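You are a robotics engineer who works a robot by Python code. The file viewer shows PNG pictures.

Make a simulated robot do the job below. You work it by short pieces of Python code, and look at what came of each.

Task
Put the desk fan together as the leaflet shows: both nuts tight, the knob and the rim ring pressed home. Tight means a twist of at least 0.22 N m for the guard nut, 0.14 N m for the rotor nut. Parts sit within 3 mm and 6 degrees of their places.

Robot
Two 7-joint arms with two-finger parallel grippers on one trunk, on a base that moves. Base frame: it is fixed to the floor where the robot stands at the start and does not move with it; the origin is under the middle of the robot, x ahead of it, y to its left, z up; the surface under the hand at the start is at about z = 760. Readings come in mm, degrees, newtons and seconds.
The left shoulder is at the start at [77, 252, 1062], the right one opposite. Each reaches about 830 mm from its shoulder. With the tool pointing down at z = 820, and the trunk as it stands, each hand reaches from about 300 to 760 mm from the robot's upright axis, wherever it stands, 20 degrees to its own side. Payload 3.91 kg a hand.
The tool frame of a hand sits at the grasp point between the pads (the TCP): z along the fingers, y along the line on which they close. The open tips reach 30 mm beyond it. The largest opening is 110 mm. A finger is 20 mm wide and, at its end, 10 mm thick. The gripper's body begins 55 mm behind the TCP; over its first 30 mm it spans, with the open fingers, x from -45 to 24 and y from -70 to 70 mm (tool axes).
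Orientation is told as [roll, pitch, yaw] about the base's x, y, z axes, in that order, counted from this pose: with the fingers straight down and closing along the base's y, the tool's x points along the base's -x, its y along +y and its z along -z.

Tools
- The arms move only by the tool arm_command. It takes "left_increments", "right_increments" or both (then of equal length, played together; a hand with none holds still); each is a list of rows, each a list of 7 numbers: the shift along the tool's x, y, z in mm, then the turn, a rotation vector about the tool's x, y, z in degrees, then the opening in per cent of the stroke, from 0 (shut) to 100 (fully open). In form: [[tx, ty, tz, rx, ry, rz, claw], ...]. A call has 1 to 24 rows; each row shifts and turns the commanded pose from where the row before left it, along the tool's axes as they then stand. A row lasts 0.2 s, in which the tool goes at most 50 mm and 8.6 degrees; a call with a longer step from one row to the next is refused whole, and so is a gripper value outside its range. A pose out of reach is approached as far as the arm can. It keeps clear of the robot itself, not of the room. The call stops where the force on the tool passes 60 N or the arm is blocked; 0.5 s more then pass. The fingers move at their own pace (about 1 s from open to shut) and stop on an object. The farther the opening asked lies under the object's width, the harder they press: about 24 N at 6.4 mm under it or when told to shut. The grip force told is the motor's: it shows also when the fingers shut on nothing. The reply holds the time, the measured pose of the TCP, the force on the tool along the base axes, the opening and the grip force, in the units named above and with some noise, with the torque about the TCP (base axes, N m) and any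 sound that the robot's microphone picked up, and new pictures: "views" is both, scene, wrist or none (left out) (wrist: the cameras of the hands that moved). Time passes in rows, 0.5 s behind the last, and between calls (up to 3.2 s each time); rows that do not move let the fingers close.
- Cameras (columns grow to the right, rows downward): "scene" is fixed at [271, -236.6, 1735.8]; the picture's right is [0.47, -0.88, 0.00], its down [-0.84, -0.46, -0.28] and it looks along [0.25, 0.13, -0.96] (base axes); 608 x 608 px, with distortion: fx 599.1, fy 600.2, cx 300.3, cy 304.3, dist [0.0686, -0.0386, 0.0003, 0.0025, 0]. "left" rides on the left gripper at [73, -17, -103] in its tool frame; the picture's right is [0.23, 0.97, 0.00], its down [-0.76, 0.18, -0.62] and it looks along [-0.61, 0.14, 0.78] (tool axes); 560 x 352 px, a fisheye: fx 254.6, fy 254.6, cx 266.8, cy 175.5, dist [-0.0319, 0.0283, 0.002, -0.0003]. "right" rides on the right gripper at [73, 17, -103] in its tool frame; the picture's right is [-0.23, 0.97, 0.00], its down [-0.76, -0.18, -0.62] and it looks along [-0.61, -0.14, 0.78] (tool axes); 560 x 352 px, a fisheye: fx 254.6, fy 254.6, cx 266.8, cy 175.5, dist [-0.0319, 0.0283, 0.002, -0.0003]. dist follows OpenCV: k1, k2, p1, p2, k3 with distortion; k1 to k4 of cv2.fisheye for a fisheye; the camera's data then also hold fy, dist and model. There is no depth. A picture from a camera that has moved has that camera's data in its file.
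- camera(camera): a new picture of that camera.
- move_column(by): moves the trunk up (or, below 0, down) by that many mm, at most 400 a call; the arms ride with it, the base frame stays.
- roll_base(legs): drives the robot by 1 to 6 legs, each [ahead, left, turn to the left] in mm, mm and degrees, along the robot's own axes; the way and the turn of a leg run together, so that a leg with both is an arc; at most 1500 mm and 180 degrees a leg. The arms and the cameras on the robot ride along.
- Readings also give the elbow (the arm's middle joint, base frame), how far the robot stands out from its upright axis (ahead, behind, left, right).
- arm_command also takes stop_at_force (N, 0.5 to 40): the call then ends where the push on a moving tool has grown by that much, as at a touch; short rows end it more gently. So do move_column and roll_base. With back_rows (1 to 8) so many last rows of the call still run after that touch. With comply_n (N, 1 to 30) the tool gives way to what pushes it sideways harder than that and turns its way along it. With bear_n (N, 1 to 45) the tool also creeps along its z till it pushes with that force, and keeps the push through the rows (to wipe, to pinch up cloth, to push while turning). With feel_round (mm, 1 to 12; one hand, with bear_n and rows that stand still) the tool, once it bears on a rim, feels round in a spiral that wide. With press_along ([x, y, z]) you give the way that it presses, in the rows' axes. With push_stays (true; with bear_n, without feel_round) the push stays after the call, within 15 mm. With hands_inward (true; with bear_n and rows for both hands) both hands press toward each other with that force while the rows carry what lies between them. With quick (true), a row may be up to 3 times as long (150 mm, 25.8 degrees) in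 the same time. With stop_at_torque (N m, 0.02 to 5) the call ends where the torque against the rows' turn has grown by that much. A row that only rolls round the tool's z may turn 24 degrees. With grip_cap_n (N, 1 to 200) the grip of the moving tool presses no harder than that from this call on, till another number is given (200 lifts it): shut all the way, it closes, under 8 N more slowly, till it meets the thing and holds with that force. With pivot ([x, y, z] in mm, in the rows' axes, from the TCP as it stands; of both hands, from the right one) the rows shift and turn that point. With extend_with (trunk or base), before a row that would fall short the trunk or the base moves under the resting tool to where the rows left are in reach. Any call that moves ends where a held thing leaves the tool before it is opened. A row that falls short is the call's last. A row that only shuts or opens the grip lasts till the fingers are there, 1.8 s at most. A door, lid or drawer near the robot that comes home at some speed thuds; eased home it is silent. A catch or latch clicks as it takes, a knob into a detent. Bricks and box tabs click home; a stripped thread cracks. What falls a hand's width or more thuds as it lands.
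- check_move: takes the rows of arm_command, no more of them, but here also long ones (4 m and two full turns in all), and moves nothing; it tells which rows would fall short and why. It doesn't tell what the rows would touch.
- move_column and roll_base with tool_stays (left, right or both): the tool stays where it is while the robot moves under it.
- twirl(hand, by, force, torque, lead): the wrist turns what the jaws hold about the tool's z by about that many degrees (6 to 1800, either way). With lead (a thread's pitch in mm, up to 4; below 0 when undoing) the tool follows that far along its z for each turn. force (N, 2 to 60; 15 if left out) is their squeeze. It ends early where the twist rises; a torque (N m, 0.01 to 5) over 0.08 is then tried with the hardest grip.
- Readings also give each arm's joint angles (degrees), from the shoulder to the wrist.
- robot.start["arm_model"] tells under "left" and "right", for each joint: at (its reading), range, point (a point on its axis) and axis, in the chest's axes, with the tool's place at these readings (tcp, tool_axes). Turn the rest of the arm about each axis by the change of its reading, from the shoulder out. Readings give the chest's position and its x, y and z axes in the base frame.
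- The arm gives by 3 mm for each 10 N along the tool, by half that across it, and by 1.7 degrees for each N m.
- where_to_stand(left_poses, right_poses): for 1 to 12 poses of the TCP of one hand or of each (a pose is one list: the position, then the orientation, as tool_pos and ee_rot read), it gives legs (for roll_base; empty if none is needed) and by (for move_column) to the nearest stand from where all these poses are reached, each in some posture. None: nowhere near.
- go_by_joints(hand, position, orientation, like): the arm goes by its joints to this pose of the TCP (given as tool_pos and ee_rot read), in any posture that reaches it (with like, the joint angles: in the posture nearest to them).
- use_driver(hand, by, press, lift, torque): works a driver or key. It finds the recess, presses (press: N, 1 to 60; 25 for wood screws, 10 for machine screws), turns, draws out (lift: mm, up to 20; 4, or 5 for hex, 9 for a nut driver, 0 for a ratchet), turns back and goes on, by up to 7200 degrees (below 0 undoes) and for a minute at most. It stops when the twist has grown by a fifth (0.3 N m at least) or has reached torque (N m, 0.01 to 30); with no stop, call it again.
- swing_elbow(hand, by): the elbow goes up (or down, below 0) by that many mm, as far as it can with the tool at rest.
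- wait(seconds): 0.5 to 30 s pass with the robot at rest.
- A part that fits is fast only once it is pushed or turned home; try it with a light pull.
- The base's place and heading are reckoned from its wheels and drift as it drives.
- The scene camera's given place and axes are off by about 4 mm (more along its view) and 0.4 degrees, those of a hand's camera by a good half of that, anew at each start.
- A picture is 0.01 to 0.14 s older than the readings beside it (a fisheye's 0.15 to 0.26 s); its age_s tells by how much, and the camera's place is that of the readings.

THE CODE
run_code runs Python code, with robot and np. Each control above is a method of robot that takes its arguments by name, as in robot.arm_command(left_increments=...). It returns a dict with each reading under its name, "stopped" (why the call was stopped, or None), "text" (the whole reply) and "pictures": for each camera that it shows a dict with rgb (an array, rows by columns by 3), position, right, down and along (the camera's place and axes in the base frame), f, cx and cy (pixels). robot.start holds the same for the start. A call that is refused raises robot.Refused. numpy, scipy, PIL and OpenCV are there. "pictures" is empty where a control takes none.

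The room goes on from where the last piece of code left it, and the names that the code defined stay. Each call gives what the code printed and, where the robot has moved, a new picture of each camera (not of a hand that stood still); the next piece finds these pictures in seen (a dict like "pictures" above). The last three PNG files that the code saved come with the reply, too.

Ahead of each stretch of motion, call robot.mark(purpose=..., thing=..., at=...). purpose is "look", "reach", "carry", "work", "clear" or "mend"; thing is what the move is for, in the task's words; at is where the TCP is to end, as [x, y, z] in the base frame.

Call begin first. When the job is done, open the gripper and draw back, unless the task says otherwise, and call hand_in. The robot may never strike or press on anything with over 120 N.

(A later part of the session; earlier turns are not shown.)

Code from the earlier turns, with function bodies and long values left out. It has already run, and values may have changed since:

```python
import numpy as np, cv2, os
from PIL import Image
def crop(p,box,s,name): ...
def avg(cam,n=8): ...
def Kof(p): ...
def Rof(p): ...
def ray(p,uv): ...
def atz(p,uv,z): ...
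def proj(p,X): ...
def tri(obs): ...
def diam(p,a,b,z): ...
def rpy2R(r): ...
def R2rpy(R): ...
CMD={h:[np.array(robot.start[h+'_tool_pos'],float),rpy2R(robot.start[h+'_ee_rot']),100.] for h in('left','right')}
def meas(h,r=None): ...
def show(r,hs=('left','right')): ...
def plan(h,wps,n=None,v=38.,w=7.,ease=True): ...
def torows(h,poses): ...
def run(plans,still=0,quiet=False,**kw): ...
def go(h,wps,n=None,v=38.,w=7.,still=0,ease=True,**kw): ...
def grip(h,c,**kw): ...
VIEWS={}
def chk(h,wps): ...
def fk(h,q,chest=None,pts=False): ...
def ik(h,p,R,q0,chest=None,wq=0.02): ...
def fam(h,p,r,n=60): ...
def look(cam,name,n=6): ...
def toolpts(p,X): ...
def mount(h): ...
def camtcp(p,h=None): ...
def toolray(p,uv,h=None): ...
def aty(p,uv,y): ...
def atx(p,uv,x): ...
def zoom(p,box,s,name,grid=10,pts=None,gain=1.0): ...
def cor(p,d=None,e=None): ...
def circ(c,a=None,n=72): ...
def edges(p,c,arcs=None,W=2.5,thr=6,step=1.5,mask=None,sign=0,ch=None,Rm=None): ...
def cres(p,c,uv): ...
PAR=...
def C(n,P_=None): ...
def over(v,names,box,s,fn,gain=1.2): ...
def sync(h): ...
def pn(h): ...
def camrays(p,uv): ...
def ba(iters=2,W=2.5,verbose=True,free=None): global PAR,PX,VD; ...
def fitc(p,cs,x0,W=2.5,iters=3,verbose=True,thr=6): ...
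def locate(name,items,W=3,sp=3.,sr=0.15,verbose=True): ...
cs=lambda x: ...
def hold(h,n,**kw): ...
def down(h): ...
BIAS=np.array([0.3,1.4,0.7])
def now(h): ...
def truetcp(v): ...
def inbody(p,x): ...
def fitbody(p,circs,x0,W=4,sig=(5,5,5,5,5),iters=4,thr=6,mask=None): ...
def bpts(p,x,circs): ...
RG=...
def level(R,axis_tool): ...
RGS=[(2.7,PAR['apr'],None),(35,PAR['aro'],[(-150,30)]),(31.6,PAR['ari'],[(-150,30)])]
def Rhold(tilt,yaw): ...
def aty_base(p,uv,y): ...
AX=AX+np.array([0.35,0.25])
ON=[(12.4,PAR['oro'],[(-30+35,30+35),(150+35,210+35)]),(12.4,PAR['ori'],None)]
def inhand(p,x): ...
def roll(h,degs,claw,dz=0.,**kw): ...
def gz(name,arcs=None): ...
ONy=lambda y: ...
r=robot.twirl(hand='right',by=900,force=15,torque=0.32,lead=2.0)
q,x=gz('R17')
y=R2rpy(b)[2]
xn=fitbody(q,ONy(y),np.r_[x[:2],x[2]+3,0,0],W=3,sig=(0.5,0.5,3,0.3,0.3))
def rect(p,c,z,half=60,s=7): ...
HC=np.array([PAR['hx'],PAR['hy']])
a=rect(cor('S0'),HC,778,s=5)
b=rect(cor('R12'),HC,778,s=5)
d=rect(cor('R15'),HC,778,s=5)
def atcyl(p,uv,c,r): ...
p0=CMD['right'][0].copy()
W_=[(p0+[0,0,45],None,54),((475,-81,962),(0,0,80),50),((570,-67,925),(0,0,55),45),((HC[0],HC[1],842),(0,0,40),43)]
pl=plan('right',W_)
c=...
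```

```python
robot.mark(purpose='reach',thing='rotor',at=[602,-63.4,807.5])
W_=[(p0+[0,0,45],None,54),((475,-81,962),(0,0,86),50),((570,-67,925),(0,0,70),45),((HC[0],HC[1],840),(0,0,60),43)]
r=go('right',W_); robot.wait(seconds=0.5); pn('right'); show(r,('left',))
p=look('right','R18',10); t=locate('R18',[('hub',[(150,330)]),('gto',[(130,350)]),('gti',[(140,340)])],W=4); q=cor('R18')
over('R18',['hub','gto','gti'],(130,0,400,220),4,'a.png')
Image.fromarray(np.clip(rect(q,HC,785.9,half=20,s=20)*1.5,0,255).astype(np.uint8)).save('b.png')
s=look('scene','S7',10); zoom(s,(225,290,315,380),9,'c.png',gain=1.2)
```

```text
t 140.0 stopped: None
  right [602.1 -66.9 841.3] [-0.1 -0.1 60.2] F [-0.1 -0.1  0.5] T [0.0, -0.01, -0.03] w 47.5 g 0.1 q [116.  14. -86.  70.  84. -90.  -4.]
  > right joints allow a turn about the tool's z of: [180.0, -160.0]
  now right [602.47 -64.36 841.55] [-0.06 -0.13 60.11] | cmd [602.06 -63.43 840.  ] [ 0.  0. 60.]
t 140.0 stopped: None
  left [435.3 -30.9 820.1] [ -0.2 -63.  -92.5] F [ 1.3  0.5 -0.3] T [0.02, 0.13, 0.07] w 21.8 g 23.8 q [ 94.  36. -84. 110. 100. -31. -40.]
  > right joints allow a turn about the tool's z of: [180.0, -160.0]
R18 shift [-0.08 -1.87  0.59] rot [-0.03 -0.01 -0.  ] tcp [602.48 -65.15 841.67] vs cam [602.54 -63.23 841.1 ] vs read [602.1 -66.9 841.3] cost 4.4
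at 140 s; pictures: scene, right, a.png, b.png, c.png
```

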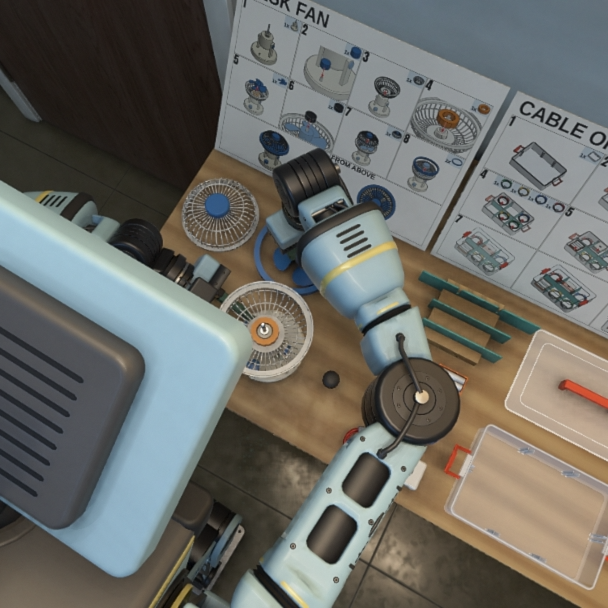

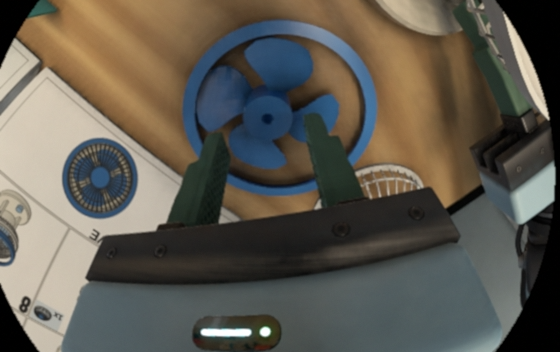

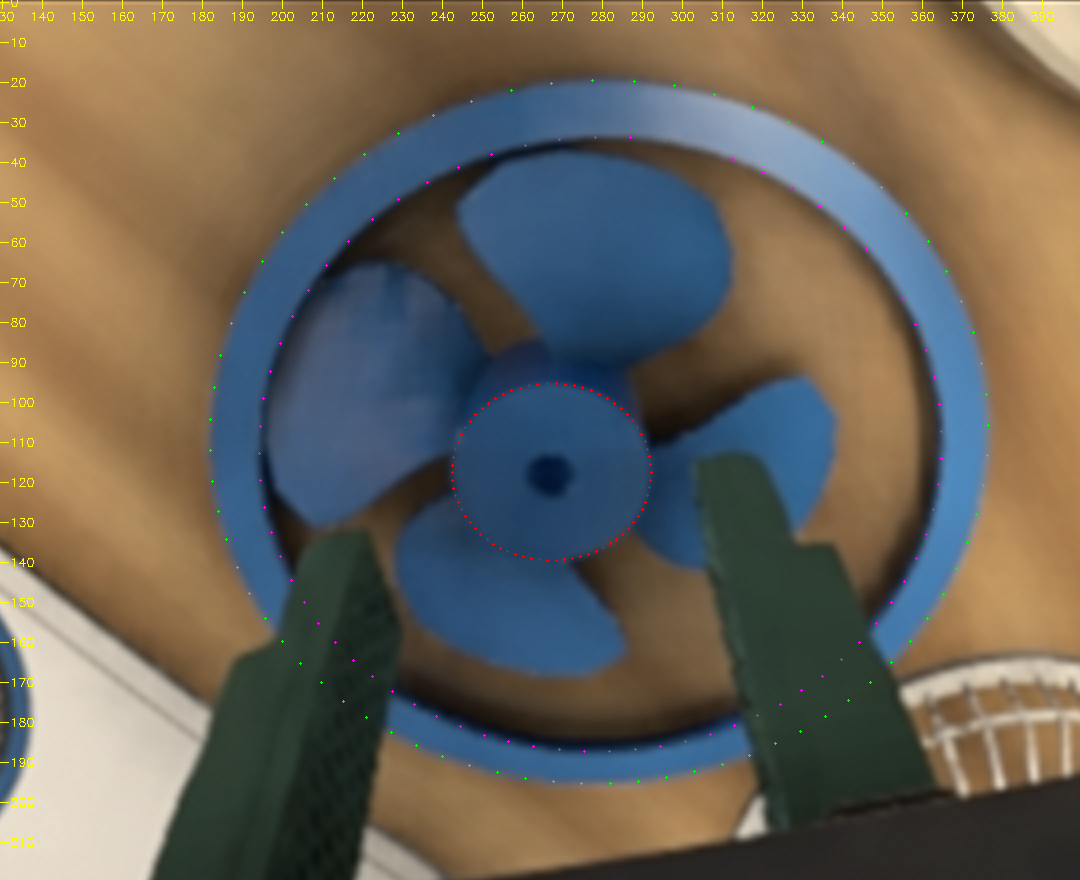

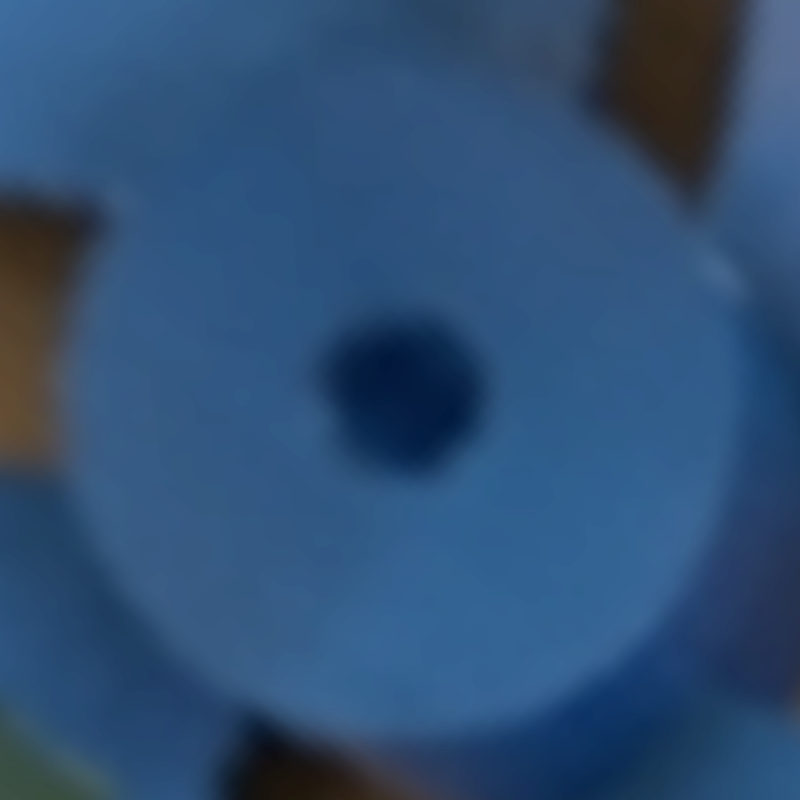

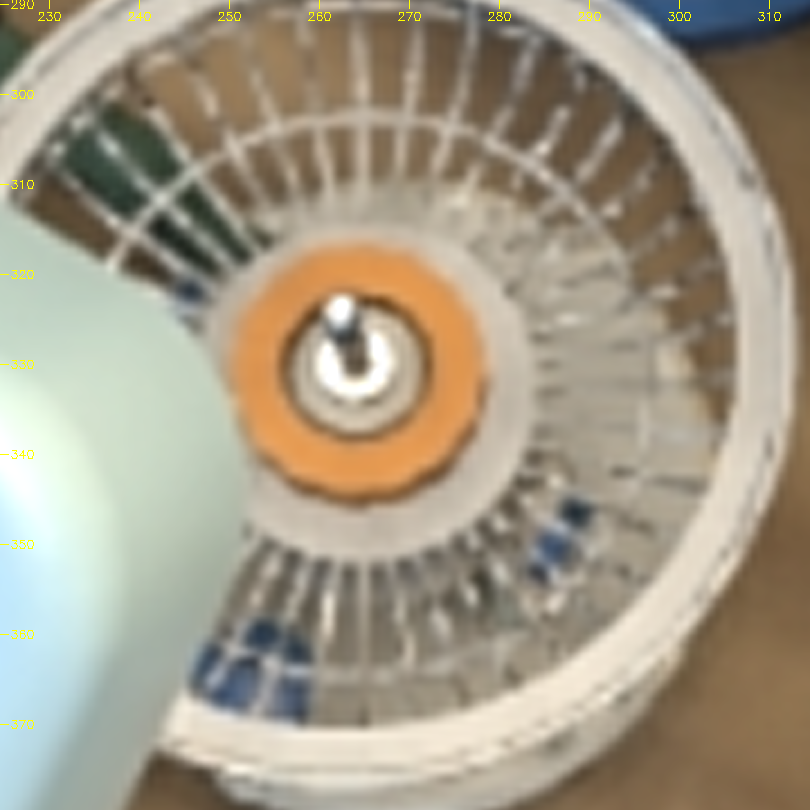

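```python
p0=CMD['right'][0].copy()
r=go('right',[(p0+[-0.3,1.4,-33.8],None,40)],n=5,still=1,quiet=True); pn('right')
r=grip('right',0); pn('right')
p=look('right','R19',8); t=locate('R19',[('gto',[(140,340)]),('gti',[(150,330)])],W=3); q=cor('R19'); a,b=truetcp('R19')
HB=lambda y:[(25.1,17.,[(y+140,y+220),(y-40,y+40)]),(25.1,4.0,None)]
x=fitbody(q,HB(60),np.r_[HC,PAR['tz'],0,0],W=3,sig=(3,3,0.4,0.3,0.3),thr=4); RO=b.T@(x[:3]-a); print(RO)
zoom(q,(190,70,350,210),6,'a.png',pts=bpts(q,x,HB(60)),gain=1.6)
qs=cor('S7'); xs=fitbody(qs,RGS,np.r_[AX,860.2,0,0],W=2,sig=(3,3,0.3,1,1))
xo=fitbody(qs,[(12.4,PAR['oro'],[(-70,110)]),(12.4,PAR['ori'],None)],np.r_[AX,862.8,0,0],W=1.5,sig=(3,3,0.2,0.3,0.3))
print('shaft top',atz(qs,(262.3,323.9),913.4),atz(cor('S0'),(262.4,324.6),913.4))
```

```text
now right [602.3  -62.65 806.22] [-0.04 -0.1  60.15] | cmd [601.76 -62.03 806.2 ] [ 0.  0. 60.]
t 142.7 stopped: None
  right [601.6 -64.2 805.5] [-0.1 -0.1 60.2] F [-0.5 -0.2  0.4] T [-0.01, -0.02, 0.0] w 33.0 g 24.2 q [113.  14. -87.  69.  81. -88.  -5.]
  > right joints allow a turn about the tool's z of: [180.0, -160.0]
  now right [602.3  -62.6  806.42] [-0.04 -0.11 60.15] | cmd [601.76 -62.03 806.2 ] [ 0.  0. 60.]
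R19 shift [-0.32 -0.99  0.1 ] rot [-0.01 -0.   -0.  ] tcp [602.39 -63.41 806.73] vs cam [602.7  -62.4  806.64] vs read [601.6 -64.2 805.5] cost 2.2
body [602.56 -63.69 760.86   0.04   0.01] sd [0.22 0.22 0.34 0.28 0.28] [(44, 0.26, -0.01), (22, 0.42, -0.1)]
[ 0.23 -0.27 45.88]
body [433.55 -86.91 860.19   0.04   0.22] sd [0.21 0.25 0.3  0.44 0.51] [(61, 0.25, 0.09), (100, 0.18, 0.1), (87, 0.17, -0.12)]
body [434.32 -86.42 862.79  -0.02   0.04] sd [0.23 0.23 0.2  0.3  0.3 ] [(29, 0.25, 0.03), (33, 0.43, 0.98)]
shaft top [433.95 -86.14 913.4 ] [433.13 -86.76 913.4 ]
at 143 s; pictures: scene, right, a.png
```

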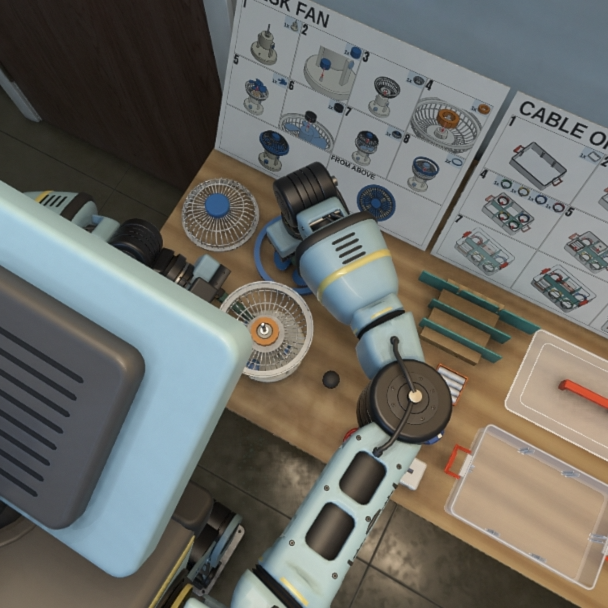

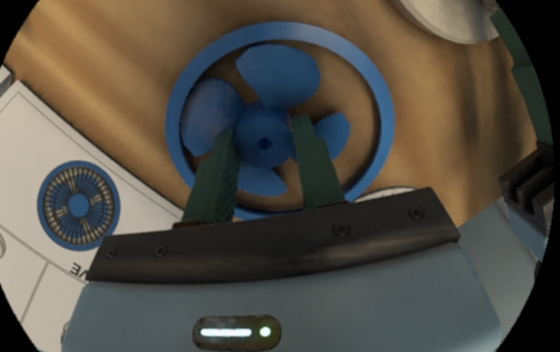

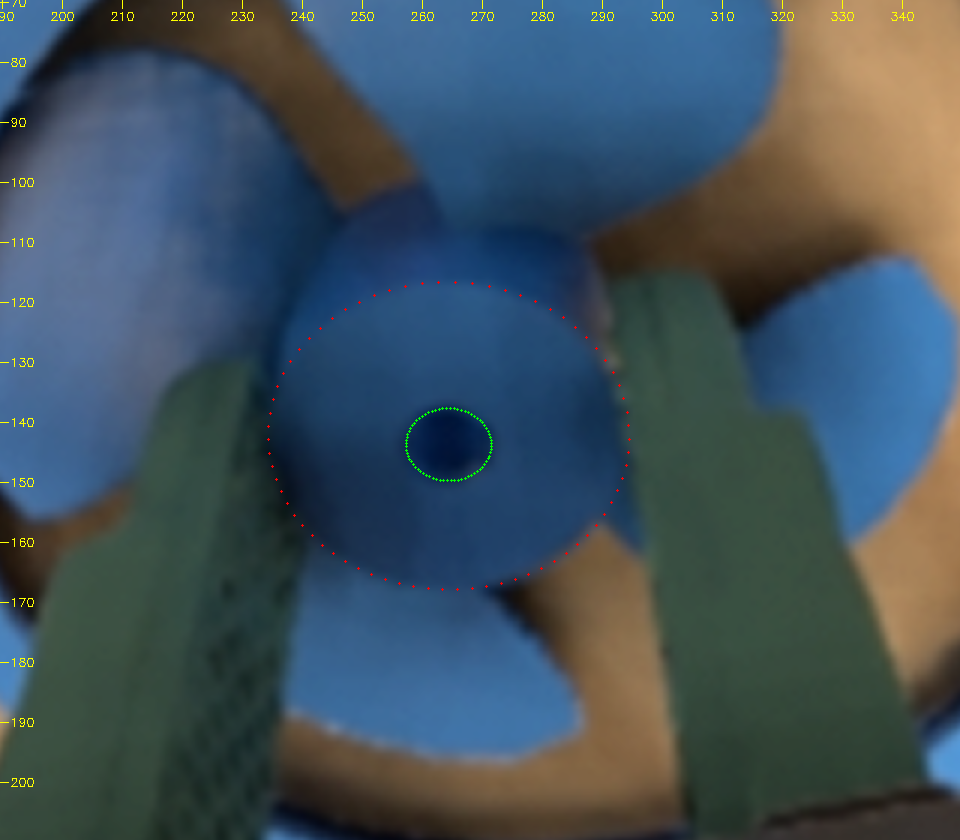

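```python
AX=np.array([433.95,-86.5])
robot.mark(purpose='carry',thing='rotor',at=[434,-86.5,925])
CMD['right'][0]=truetcp('R19')[0]+[-0.3,0.3,-0.3]; p0=CMD['right'][0].copy()
W_=[(p0+[0,0,40],None,None),((585,-66,935),None,None),((510,-77,980),None,None),((AX[0]+2,AX[1],975),None,None),((AX[0],AX[1],966),None,None)]
r=go('right',W_); robot.wait(seconds=0.5); pn('right')
p=look('right','R20',10); q=cor('R20'); a,b=camtcp(p); y=60
G2=lambda y:[(31.6,PAR['ari'],[(y+60,y+300)]),(35,PAR['aro'],[(y+75,y+125),(y+235,y+285)])]
x=fitbody(q,G2(y),np.r_[AX,859.3,0,0],W=3,sig=(3,3,2,0.3,0.3)); print('guard - tcp',x[:3]-a)
xr=fitbody(q,HB(60),np.r_[a+b@RO,0,0],W=2,sig=(3,3,0.4,0.3,0.3),thr=4); print(b.T@(xr[:3]-a))
zoom(q,(150,0,390,210),5,'a.png',pts=bpts(q,x,RG)+bpts(q,xr,HB(60))+[proj(q,[np.r_[x[:2],z] for z in np.arange(860,915,5)])],gain=1.2)
```

```text
t 145.3 stopped: None
  right [433.4 -86.3 965.3] [-0.2  0.  60.2] F [-0.1 -0.2  0.3] T [0.01, 0.0, -0.03] w 33.0 g 24.2 q [130.  29. -81. 113. 101. -99.  26.]
  > right joints allow a turn about the tool's z of: [150.0, -190.0]
  now right [433.94 -84.95 965.51] [-0.16 -0.04 60.14] | cmd [433.95 -86.5  966.  ] [ 0.  0. 60.]
body [434.06 -86.23 859.35   0.11  -0.02] sd [0.14 0.17 0.3  0.28 0.27] [(168, 0.31, -0.19), (75, 0.3, 0.16)]
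guard - tcp [  -0.12   -1.23 -105.67]
body [434.61 -85.33 918.98  -0.15   0.03] sd [0.22 0.22 0.34 0.28 0.28] [(47, 0.31, 0.12), (18, 0.24, -0.12)]
[ 0.12 -0.43 46.04]
at 146 s; pictures: scene, right, a.png
```

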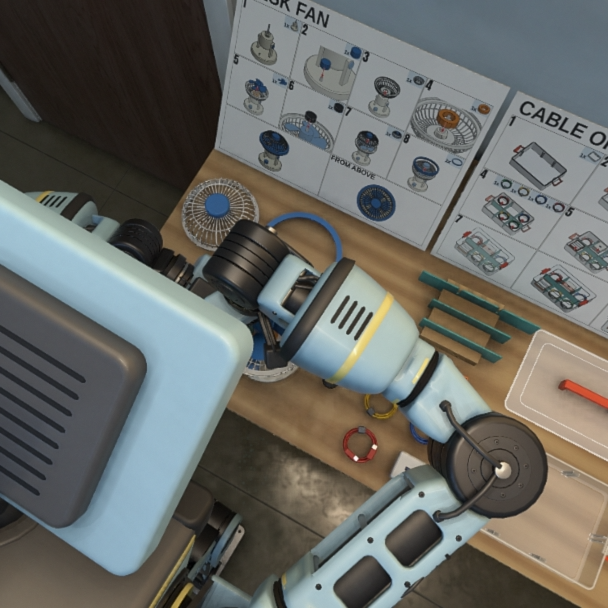

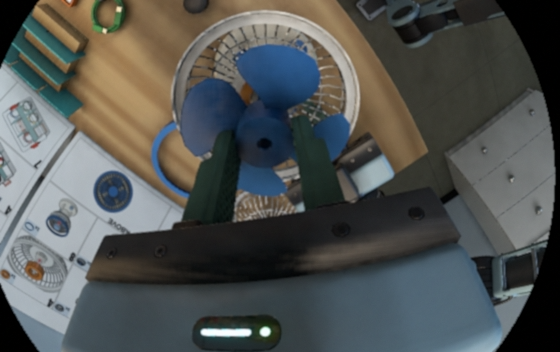

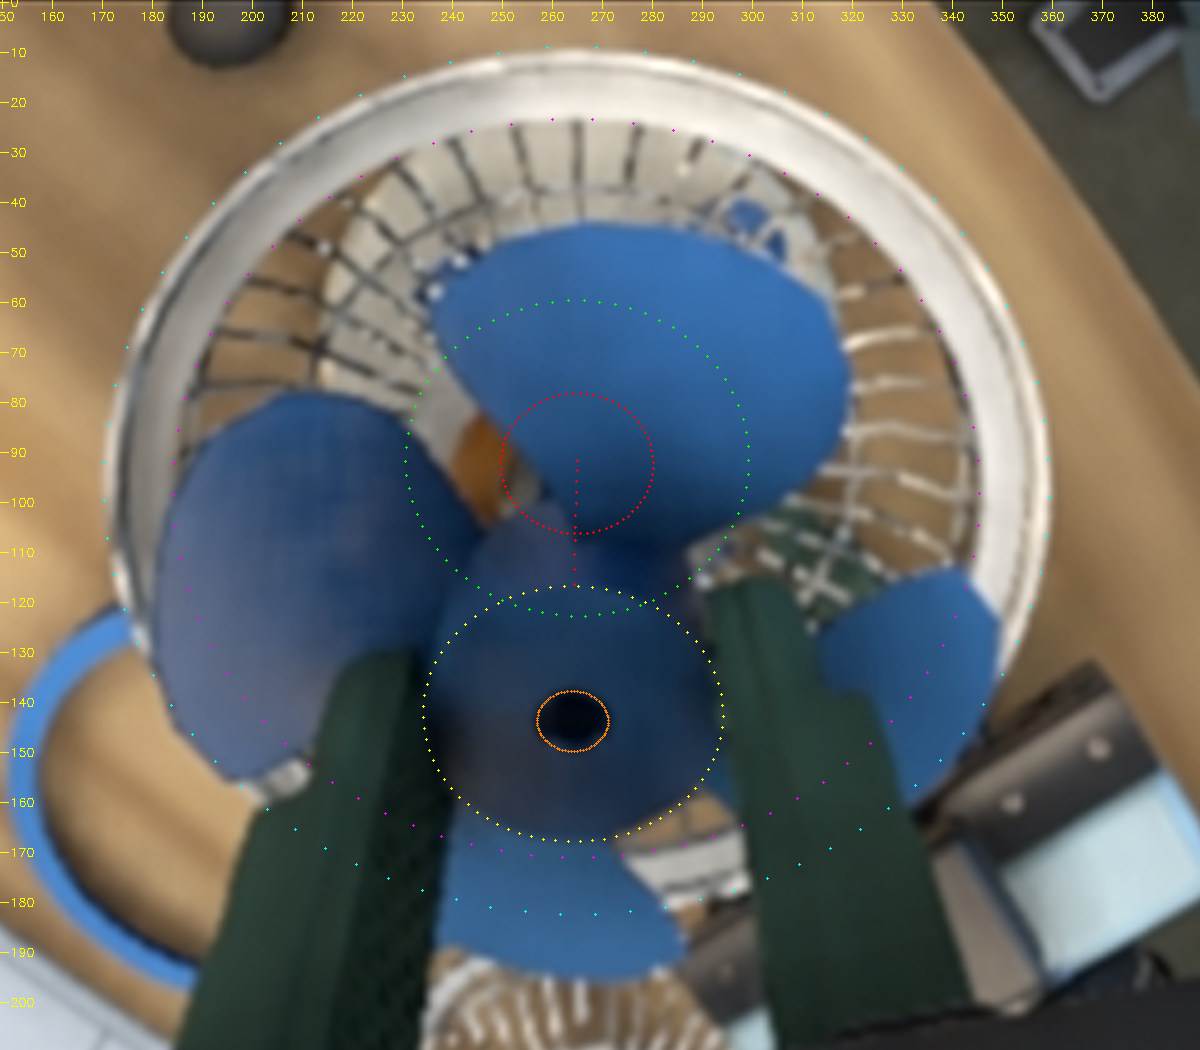

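```python
p0=CMD['right'][0].copy()
r=go('right',[(p0+[0,-0.3,-3],None,None),(p0+[0,-0.3,-44],None,None)],n=14,ease=False,stop_at_force=4); pn('right'); show(r,('left',))
p=look('right','R21',10); q=cor('R21'); a,b=camtcp(p); y=60
x=fitbody(q,G2(y),np.r_[AX,859.3,0,0],W=3,sig=(3,3,2,0.3,0.3)); print('guard - tcp',x[:3]-a)
zoom(q,(150,0,390,210),5,'a.png',gain=1.3)
```

```text
t 149.3 stopped: stopped in row 14 (right hand): the force on the tool changed by as much as was asked; the commanded pose now lies on the row's line, as far along as the tool got
  right [433.1 -86.9 924.7] [-0.2  0.  60.2] F [0.5 0.9 1.1] T [0.01, -0.02, 0.03] w 33.0 g 23.9 q [126.  30. -84. 115.  96. -96.  26.]
  > right joints allow a turn about the tool's z of: [150.0, -190.0]
  > stopped in row 14 (right hand): the force on the tool changed by as much as was asked; the commanded pose now lies on the row's line, as far along as the tool got
  now right [433.93 -86.03 925.11] [-0.11 -0.01 60.11] | cmd [433.93 -86.03 925.11] [-0.11 -0.01 60.11]
t 149.3 stopped: stopped in row 14 (right hand): the force on the tool changed by as much as was asked; the commanded pose now lies on the row's line, as far along as the tool got
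  left [435.3 -30.9 820.1] [ -0.3 -63.1 -92.3] F [ 0.1  0.  -1. ] T [0.0, 0.05, 0.21] w 21.8 g 24.0 q [ 94.  36. -83. 111.  99. -31. -39.]
  > right joints allow a turn about the tool's z of: [150.0, -190.0]
  > stopped in row 14 (right hand): the force on the tool changed by as much as was asked; the commanded pose now lies on the row's line, as far along as the tool got
body [434.06 -86.21 857.05   0.36  -0.  ] sd [0.12 0.18 0.19 0.27 0.25] [(205, 0.55, -0.35), (124, 0.33, 0.26)]
guard - tcp [ -0.4    0.35 -67.78]
at 149 s; pictures: scene, right, a.png
```

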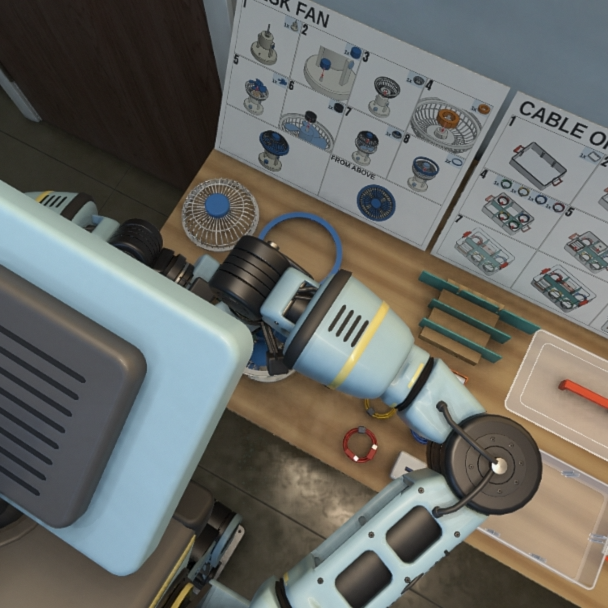

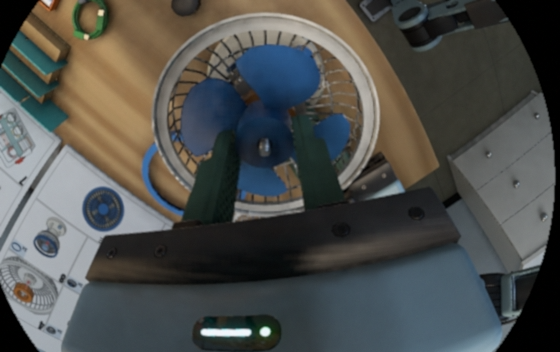

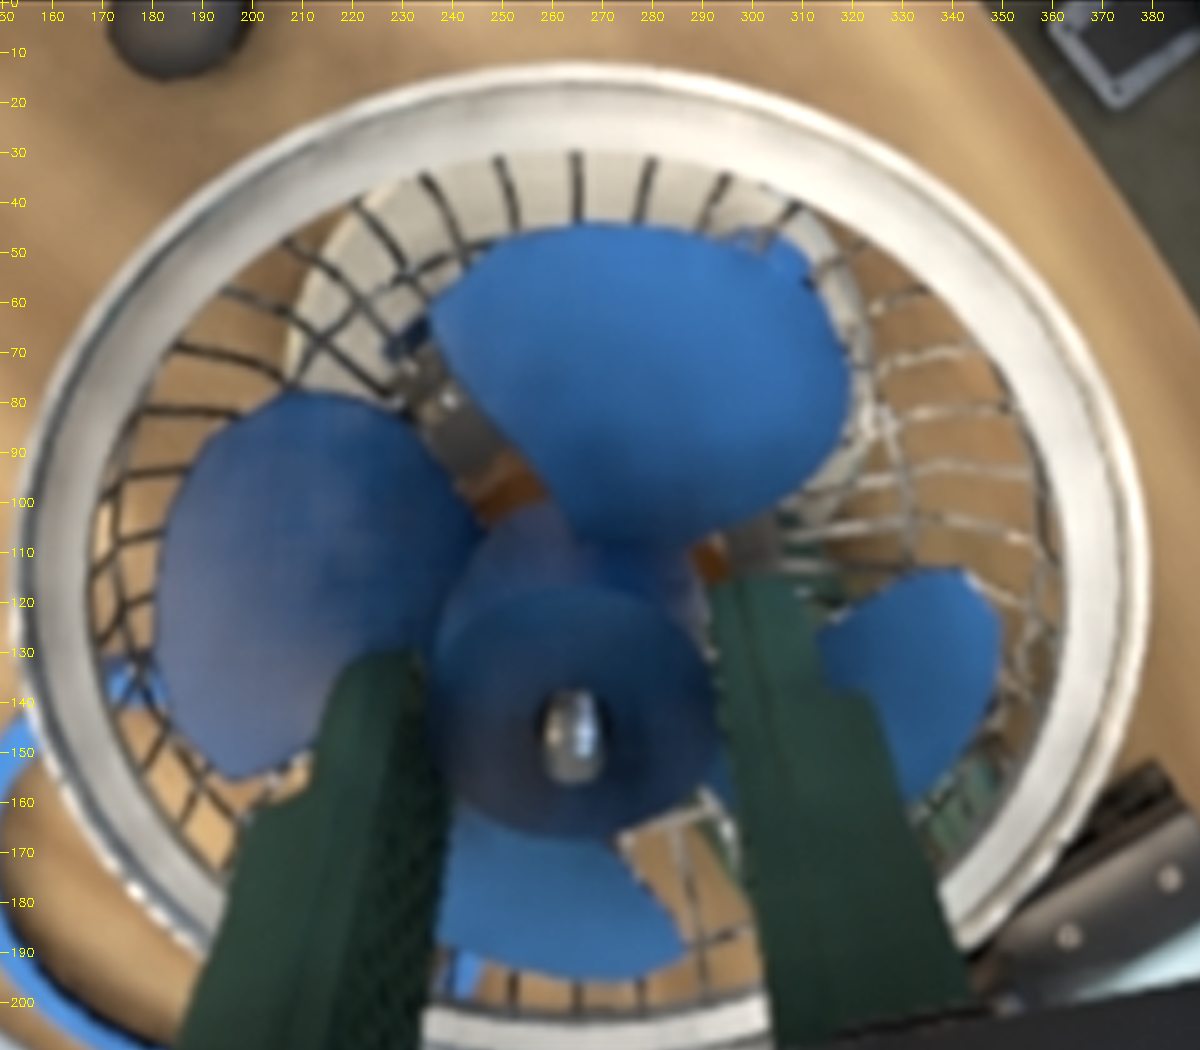

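```python
def boxpts(p,R,z,xr=(-45,24),yr=(-70,70)):
    e=[[x,y,z] for x in xr for y in np.linspace(*yr,29)]+[[x,y,z] for y in yr for x in np.linspace(*xr,15)]
    return p+np.array(e)@R.T
def showbox(v,h,box,s,fn,zs=(-55,-85,-115),gain=1.4):
    q=cor(v); p,R=VIEWS[v]['st'][h] if 'st' in VIEWS[v] else meas(h,robot.start); p=p+BIAS
    return zoom(q,box,s,fn,pts=[proj(q,boxpts(p,R,z)) for z in zs]+[proj(q,p+R@np.array([73,17 if h=='right' else -17,-103]))],gain=gain)
showbox('R18','left',(440,70,560,300),4.5,'a.png',gain=1.8)
showbox('S0','left',(20,0,220,200),5,'b.png')
showbox('S6','left',(100,200,250,330),7,'c.png')
```

```text
at 149 s; pictures: a.png, b.png, c.png
```

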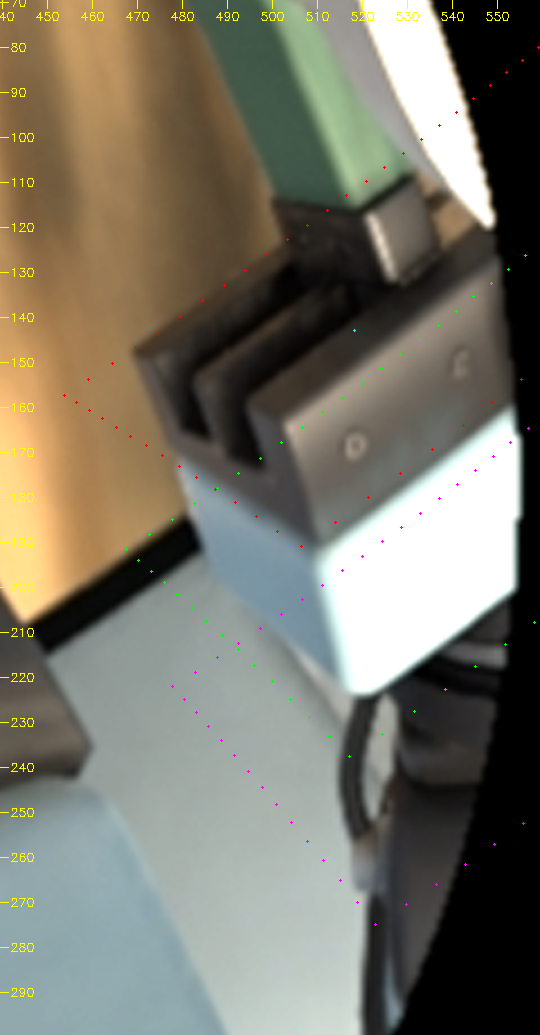

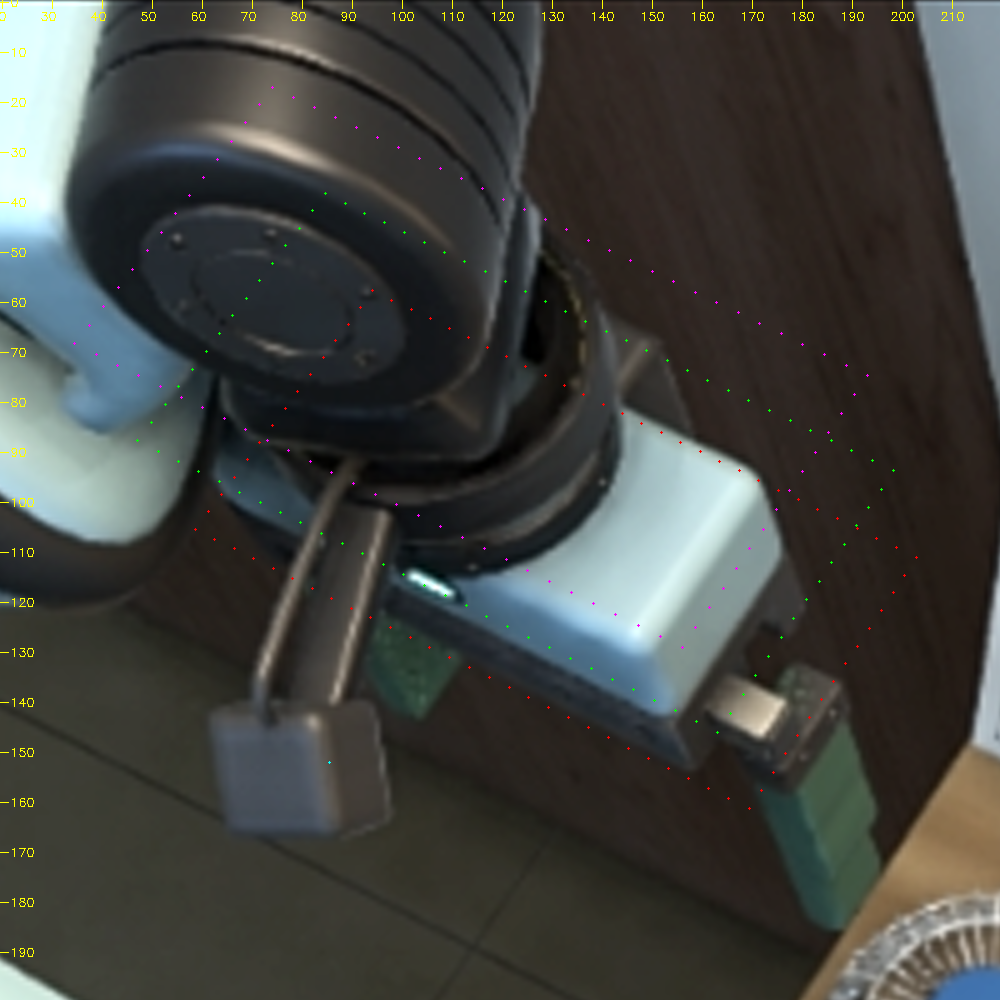

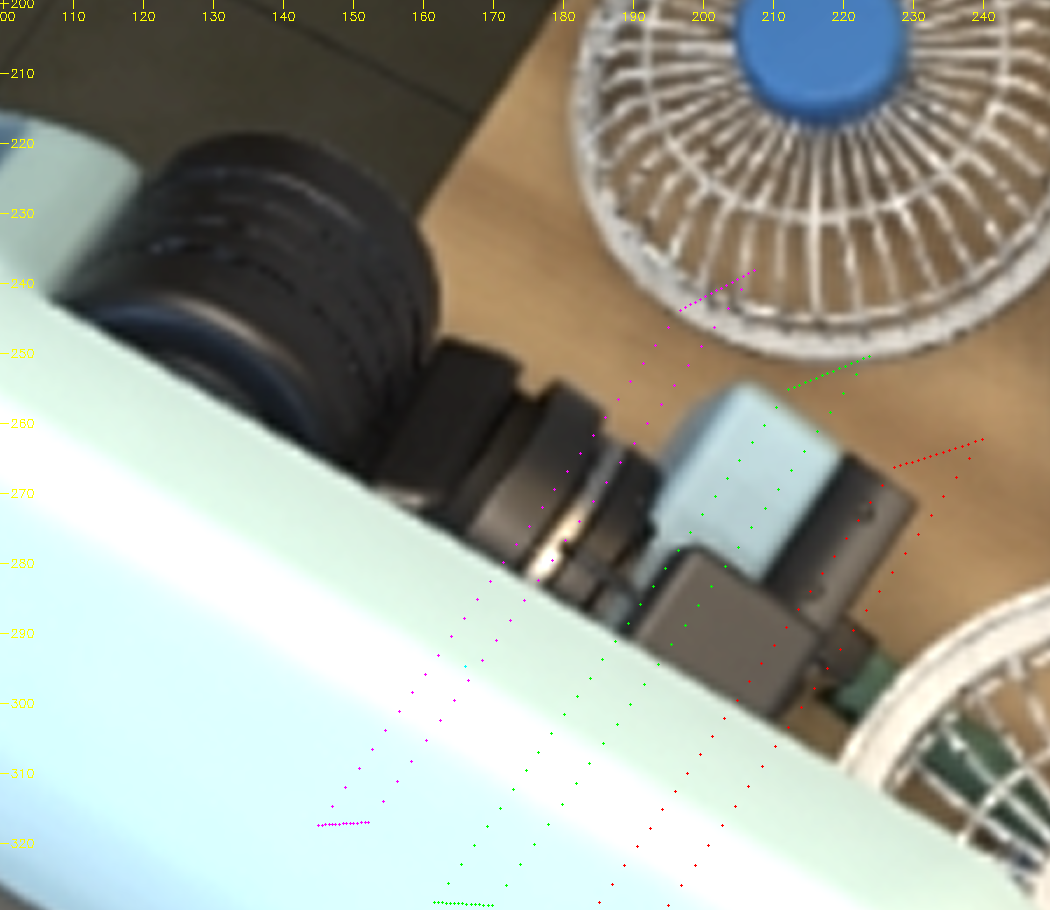

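```python
q=cor('S6'); pL,RL=VIEWS['S6']['st']['left']; pL=pL+BIAS
def intool(uv,x):
    d=ray(q,uv)@RL; o=RL.T@(np.array(q['position'])-pL); return o+d*((x-o[0])/d[:,0])[:,None]
print('small box',intool([(216.5,289.5),(199,277.3),(190,291),(208.5,302.5)],-45))
print('main',intool([(230.5,271.5),(220,264),(206.5,254)],-23))
print('flange',intool([(190,263),(193.5,268),(179,254),(185.5,259),(164,248),(174,252.5),(140,219)],0))
print('nut dist',np.hypot(PAR['nx']-433.55,PAR['ny']+86.9))
```

```text
small box [[-45.    15.67 -61.2 ]
 [-45.    15.27 -92.54]
 [-45.    -8.83 -92.02]
 [-45.    -7.01 -60.24]]
main [[-23.    55.28 -54.8 ]
 [-23.    55.02 -74.54]
 [-23.    55.12 -99.81]]
flange [[   0.     33.82 -109.47]
 [   0.     30.69 -100.82]
 [   0.     35.17 -130.65]
 [   0.     34.78 -118.45]
 [   0.     29.2  -153.72]
 [   0.     32.54 -137.97]
 [   0.     43.58 -205.87]]
nut dist 115.05440561540043
at 149 s; pictures: none, as the robot has not moved
```

```python
robot.mark(purpose='clear',thing='rotor',at=[434,-86,955])
sync('right'); p0=CMD['right'][0].copy()
r=grip('right',39,quiet=True)
robot.mark(purpose='reach',thing='rotor nut',at=[435,-204.2,794])
NX=np.array([PAR['nx'],PAR['ny']]); RN=rpy2R((0,-5,90.7)); PN=np.r_[NX,768]-26*RN[:,2]; print(PN)
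W_=[(p0+[0,0,26],None,39),((434,-125,956),(0,-2,70),39),((435,-205,915),(0,-4,84),38),((435,-215,838),RN,37)]
r=go('right',W_); robot.wait(seconds=0.5); pn('right')
p=look('right','R22',10); t=locate('R22',[('ntop',None),('nbot',[(220,320)])],W=5); q=cor('R22')
over('R22',['ntop','nbot'],(180,60,360,210),5,'a.png',gain=1.5)
s=look('scene','S8',10); zoom(s,(215,275,345,405),7,'b.png',gain=1.2)
```

```text
[ 434.98 -204.21  793.9 ]
t 152.3 stopped: None
  right [ 434.  -215.4  835.8] [ 0.  -4.9 90.5] F [0.5 0.  0.3] T [0.01, 0.01, -0.05] w 41.1 g 0.1 q [112.  55. -84. 123.  85. -86. -22.]
  > right joints allow a turn about the tool's z of: [190.0, -150.0]
  now right [ 434.46 -214.05  836.87] [-0.01 -4.96 90.45] | cmd [ 435. -215.  838.] [-0.  -5.  90.7]
R22 shift [ 0.32 -0.89 -0.33] rot [-0.02 -0.   -0.  ] tcp [ 434.94 -215.02  836.88] vs cam [ 434.62 -214.1   837.24] vs read [ 434.  -215.4  835.8] cost 4.4
at 153 s; pictures: scene, right, a.png, b.png
```

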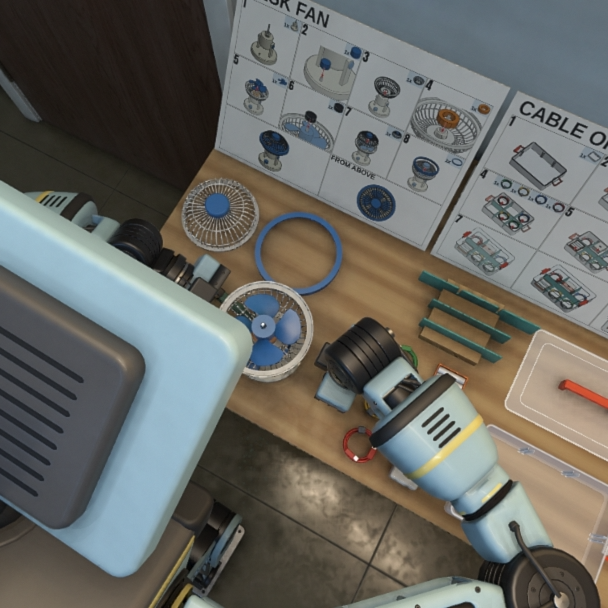

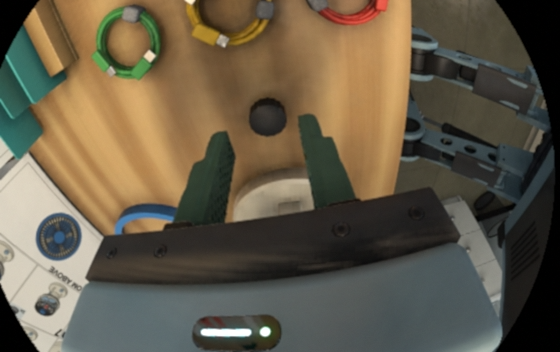

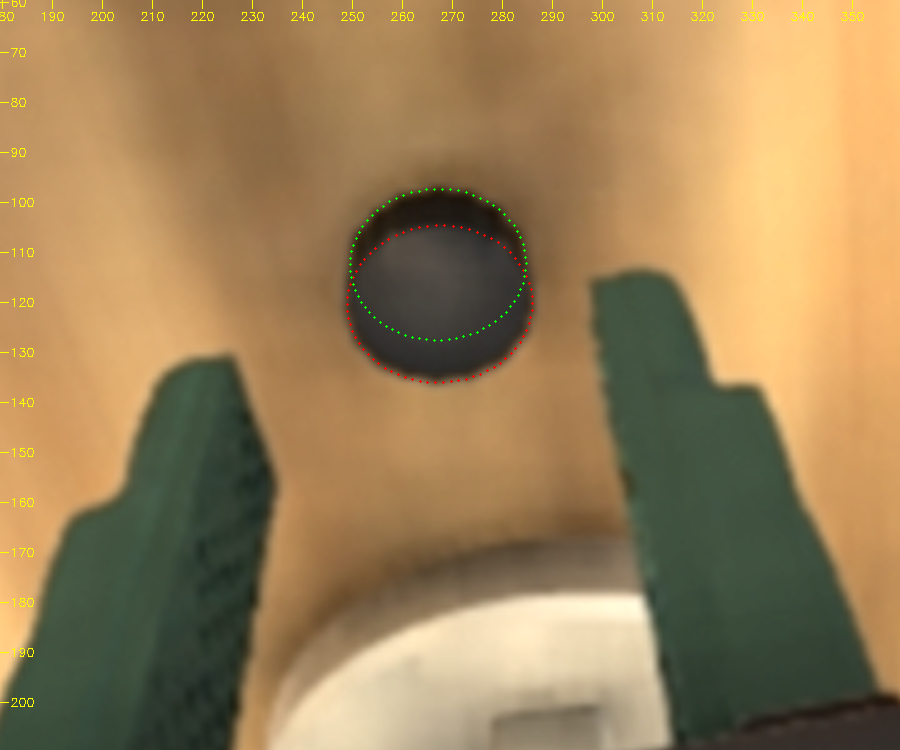

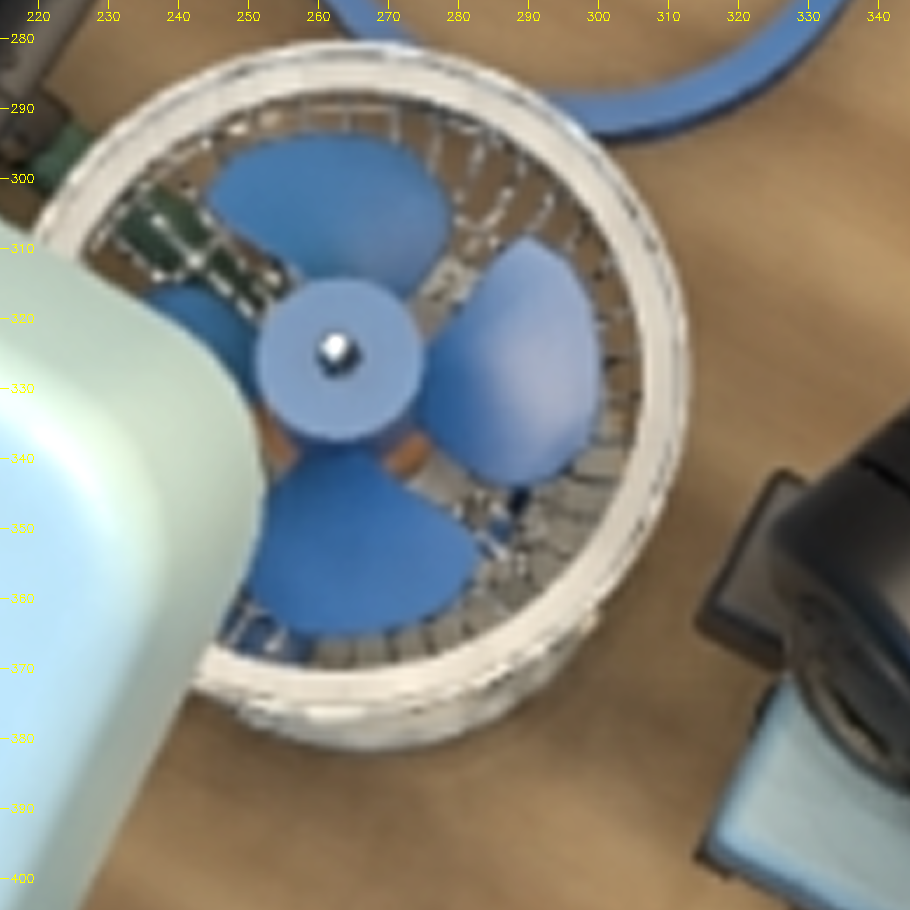

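```python
r=go('right',[((435,-211.5,810),None,36),((435,-204.6,794.8),None,35)],n=6,still=1); pn('right')
r=grip('right',0); pn('right')
p=look('right','R23',8); q=cor('R23'); a,b=camtcp(p)
NB=lambda y:[(12.,13.6,[(y-50,y+50)]),(0,13.8,[(y+130,y+230)])]
x=fitbody(q,NB(90.7),np.r_[NX,a[2]-33.3,0,0],W=3,sig=(3,3,0.4,0.3,0.3),thr=3); BO=b.T@(x[:3]-a); BA=b.T@np.array([0,0,1.]); print(BO,BA)
zoom(q,(200,90,330,190),7,'a.png',pts=bpts(q,x,NB(90)),gain=2)
s=look('scene','S9',6); zoom(s,(255,305,375,425),7,'b.png',gain=1.3)
```

```text
t 154.3 stopped: None
  right [ 433.3 -205.7  794.4] [ 0.  -4.9 90.4] F [-0.9  1.  -0.4] T [0.0, 0.0, 0.02] w 39.2 g 0.1 q [107.  52. -86. 121.  80. -83. -22.]
  > right joints allow a turn about the tool's z of: [190.0, -150.0]
  now right [ 434.02 -203.95  795.07] [ 0.03 -4.97 90.35] | cmd [ 435.  -204.6  794.8] [-0.  -5.  90.7]
t 154.8 stopped: None
  right [ 433.4 -205.7  794.5] [ 0.  -4.9 90.4] F [0.2 0.1 0.5] T [-0.02, 0.0, -0.02] w 26.8 g 24.1 q [107.  52. -86. 121.  80. -83. -22.]
  > right joints allow a turn about the tool's z of: [190.0, -150.0]
  now right [ 434.06 -203.96  795.11] [ 0.04 -4.96 90.35] | cmd [ 435.  -204.6  794.8] [-0.  -5.  90.7]
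body [ 434.73 -200.37  760.56   -0.18    0.03] sd [0.16 0.23 0.32 0.3  0.3 ] [(25, 0.21, 0.42), (23, 0.24, 0.38)]
[-0.23 -0.36 34.62] [-0.09  0.   -1.  ]
at 155 s; pictures: scene, right, a.png, b.png
```

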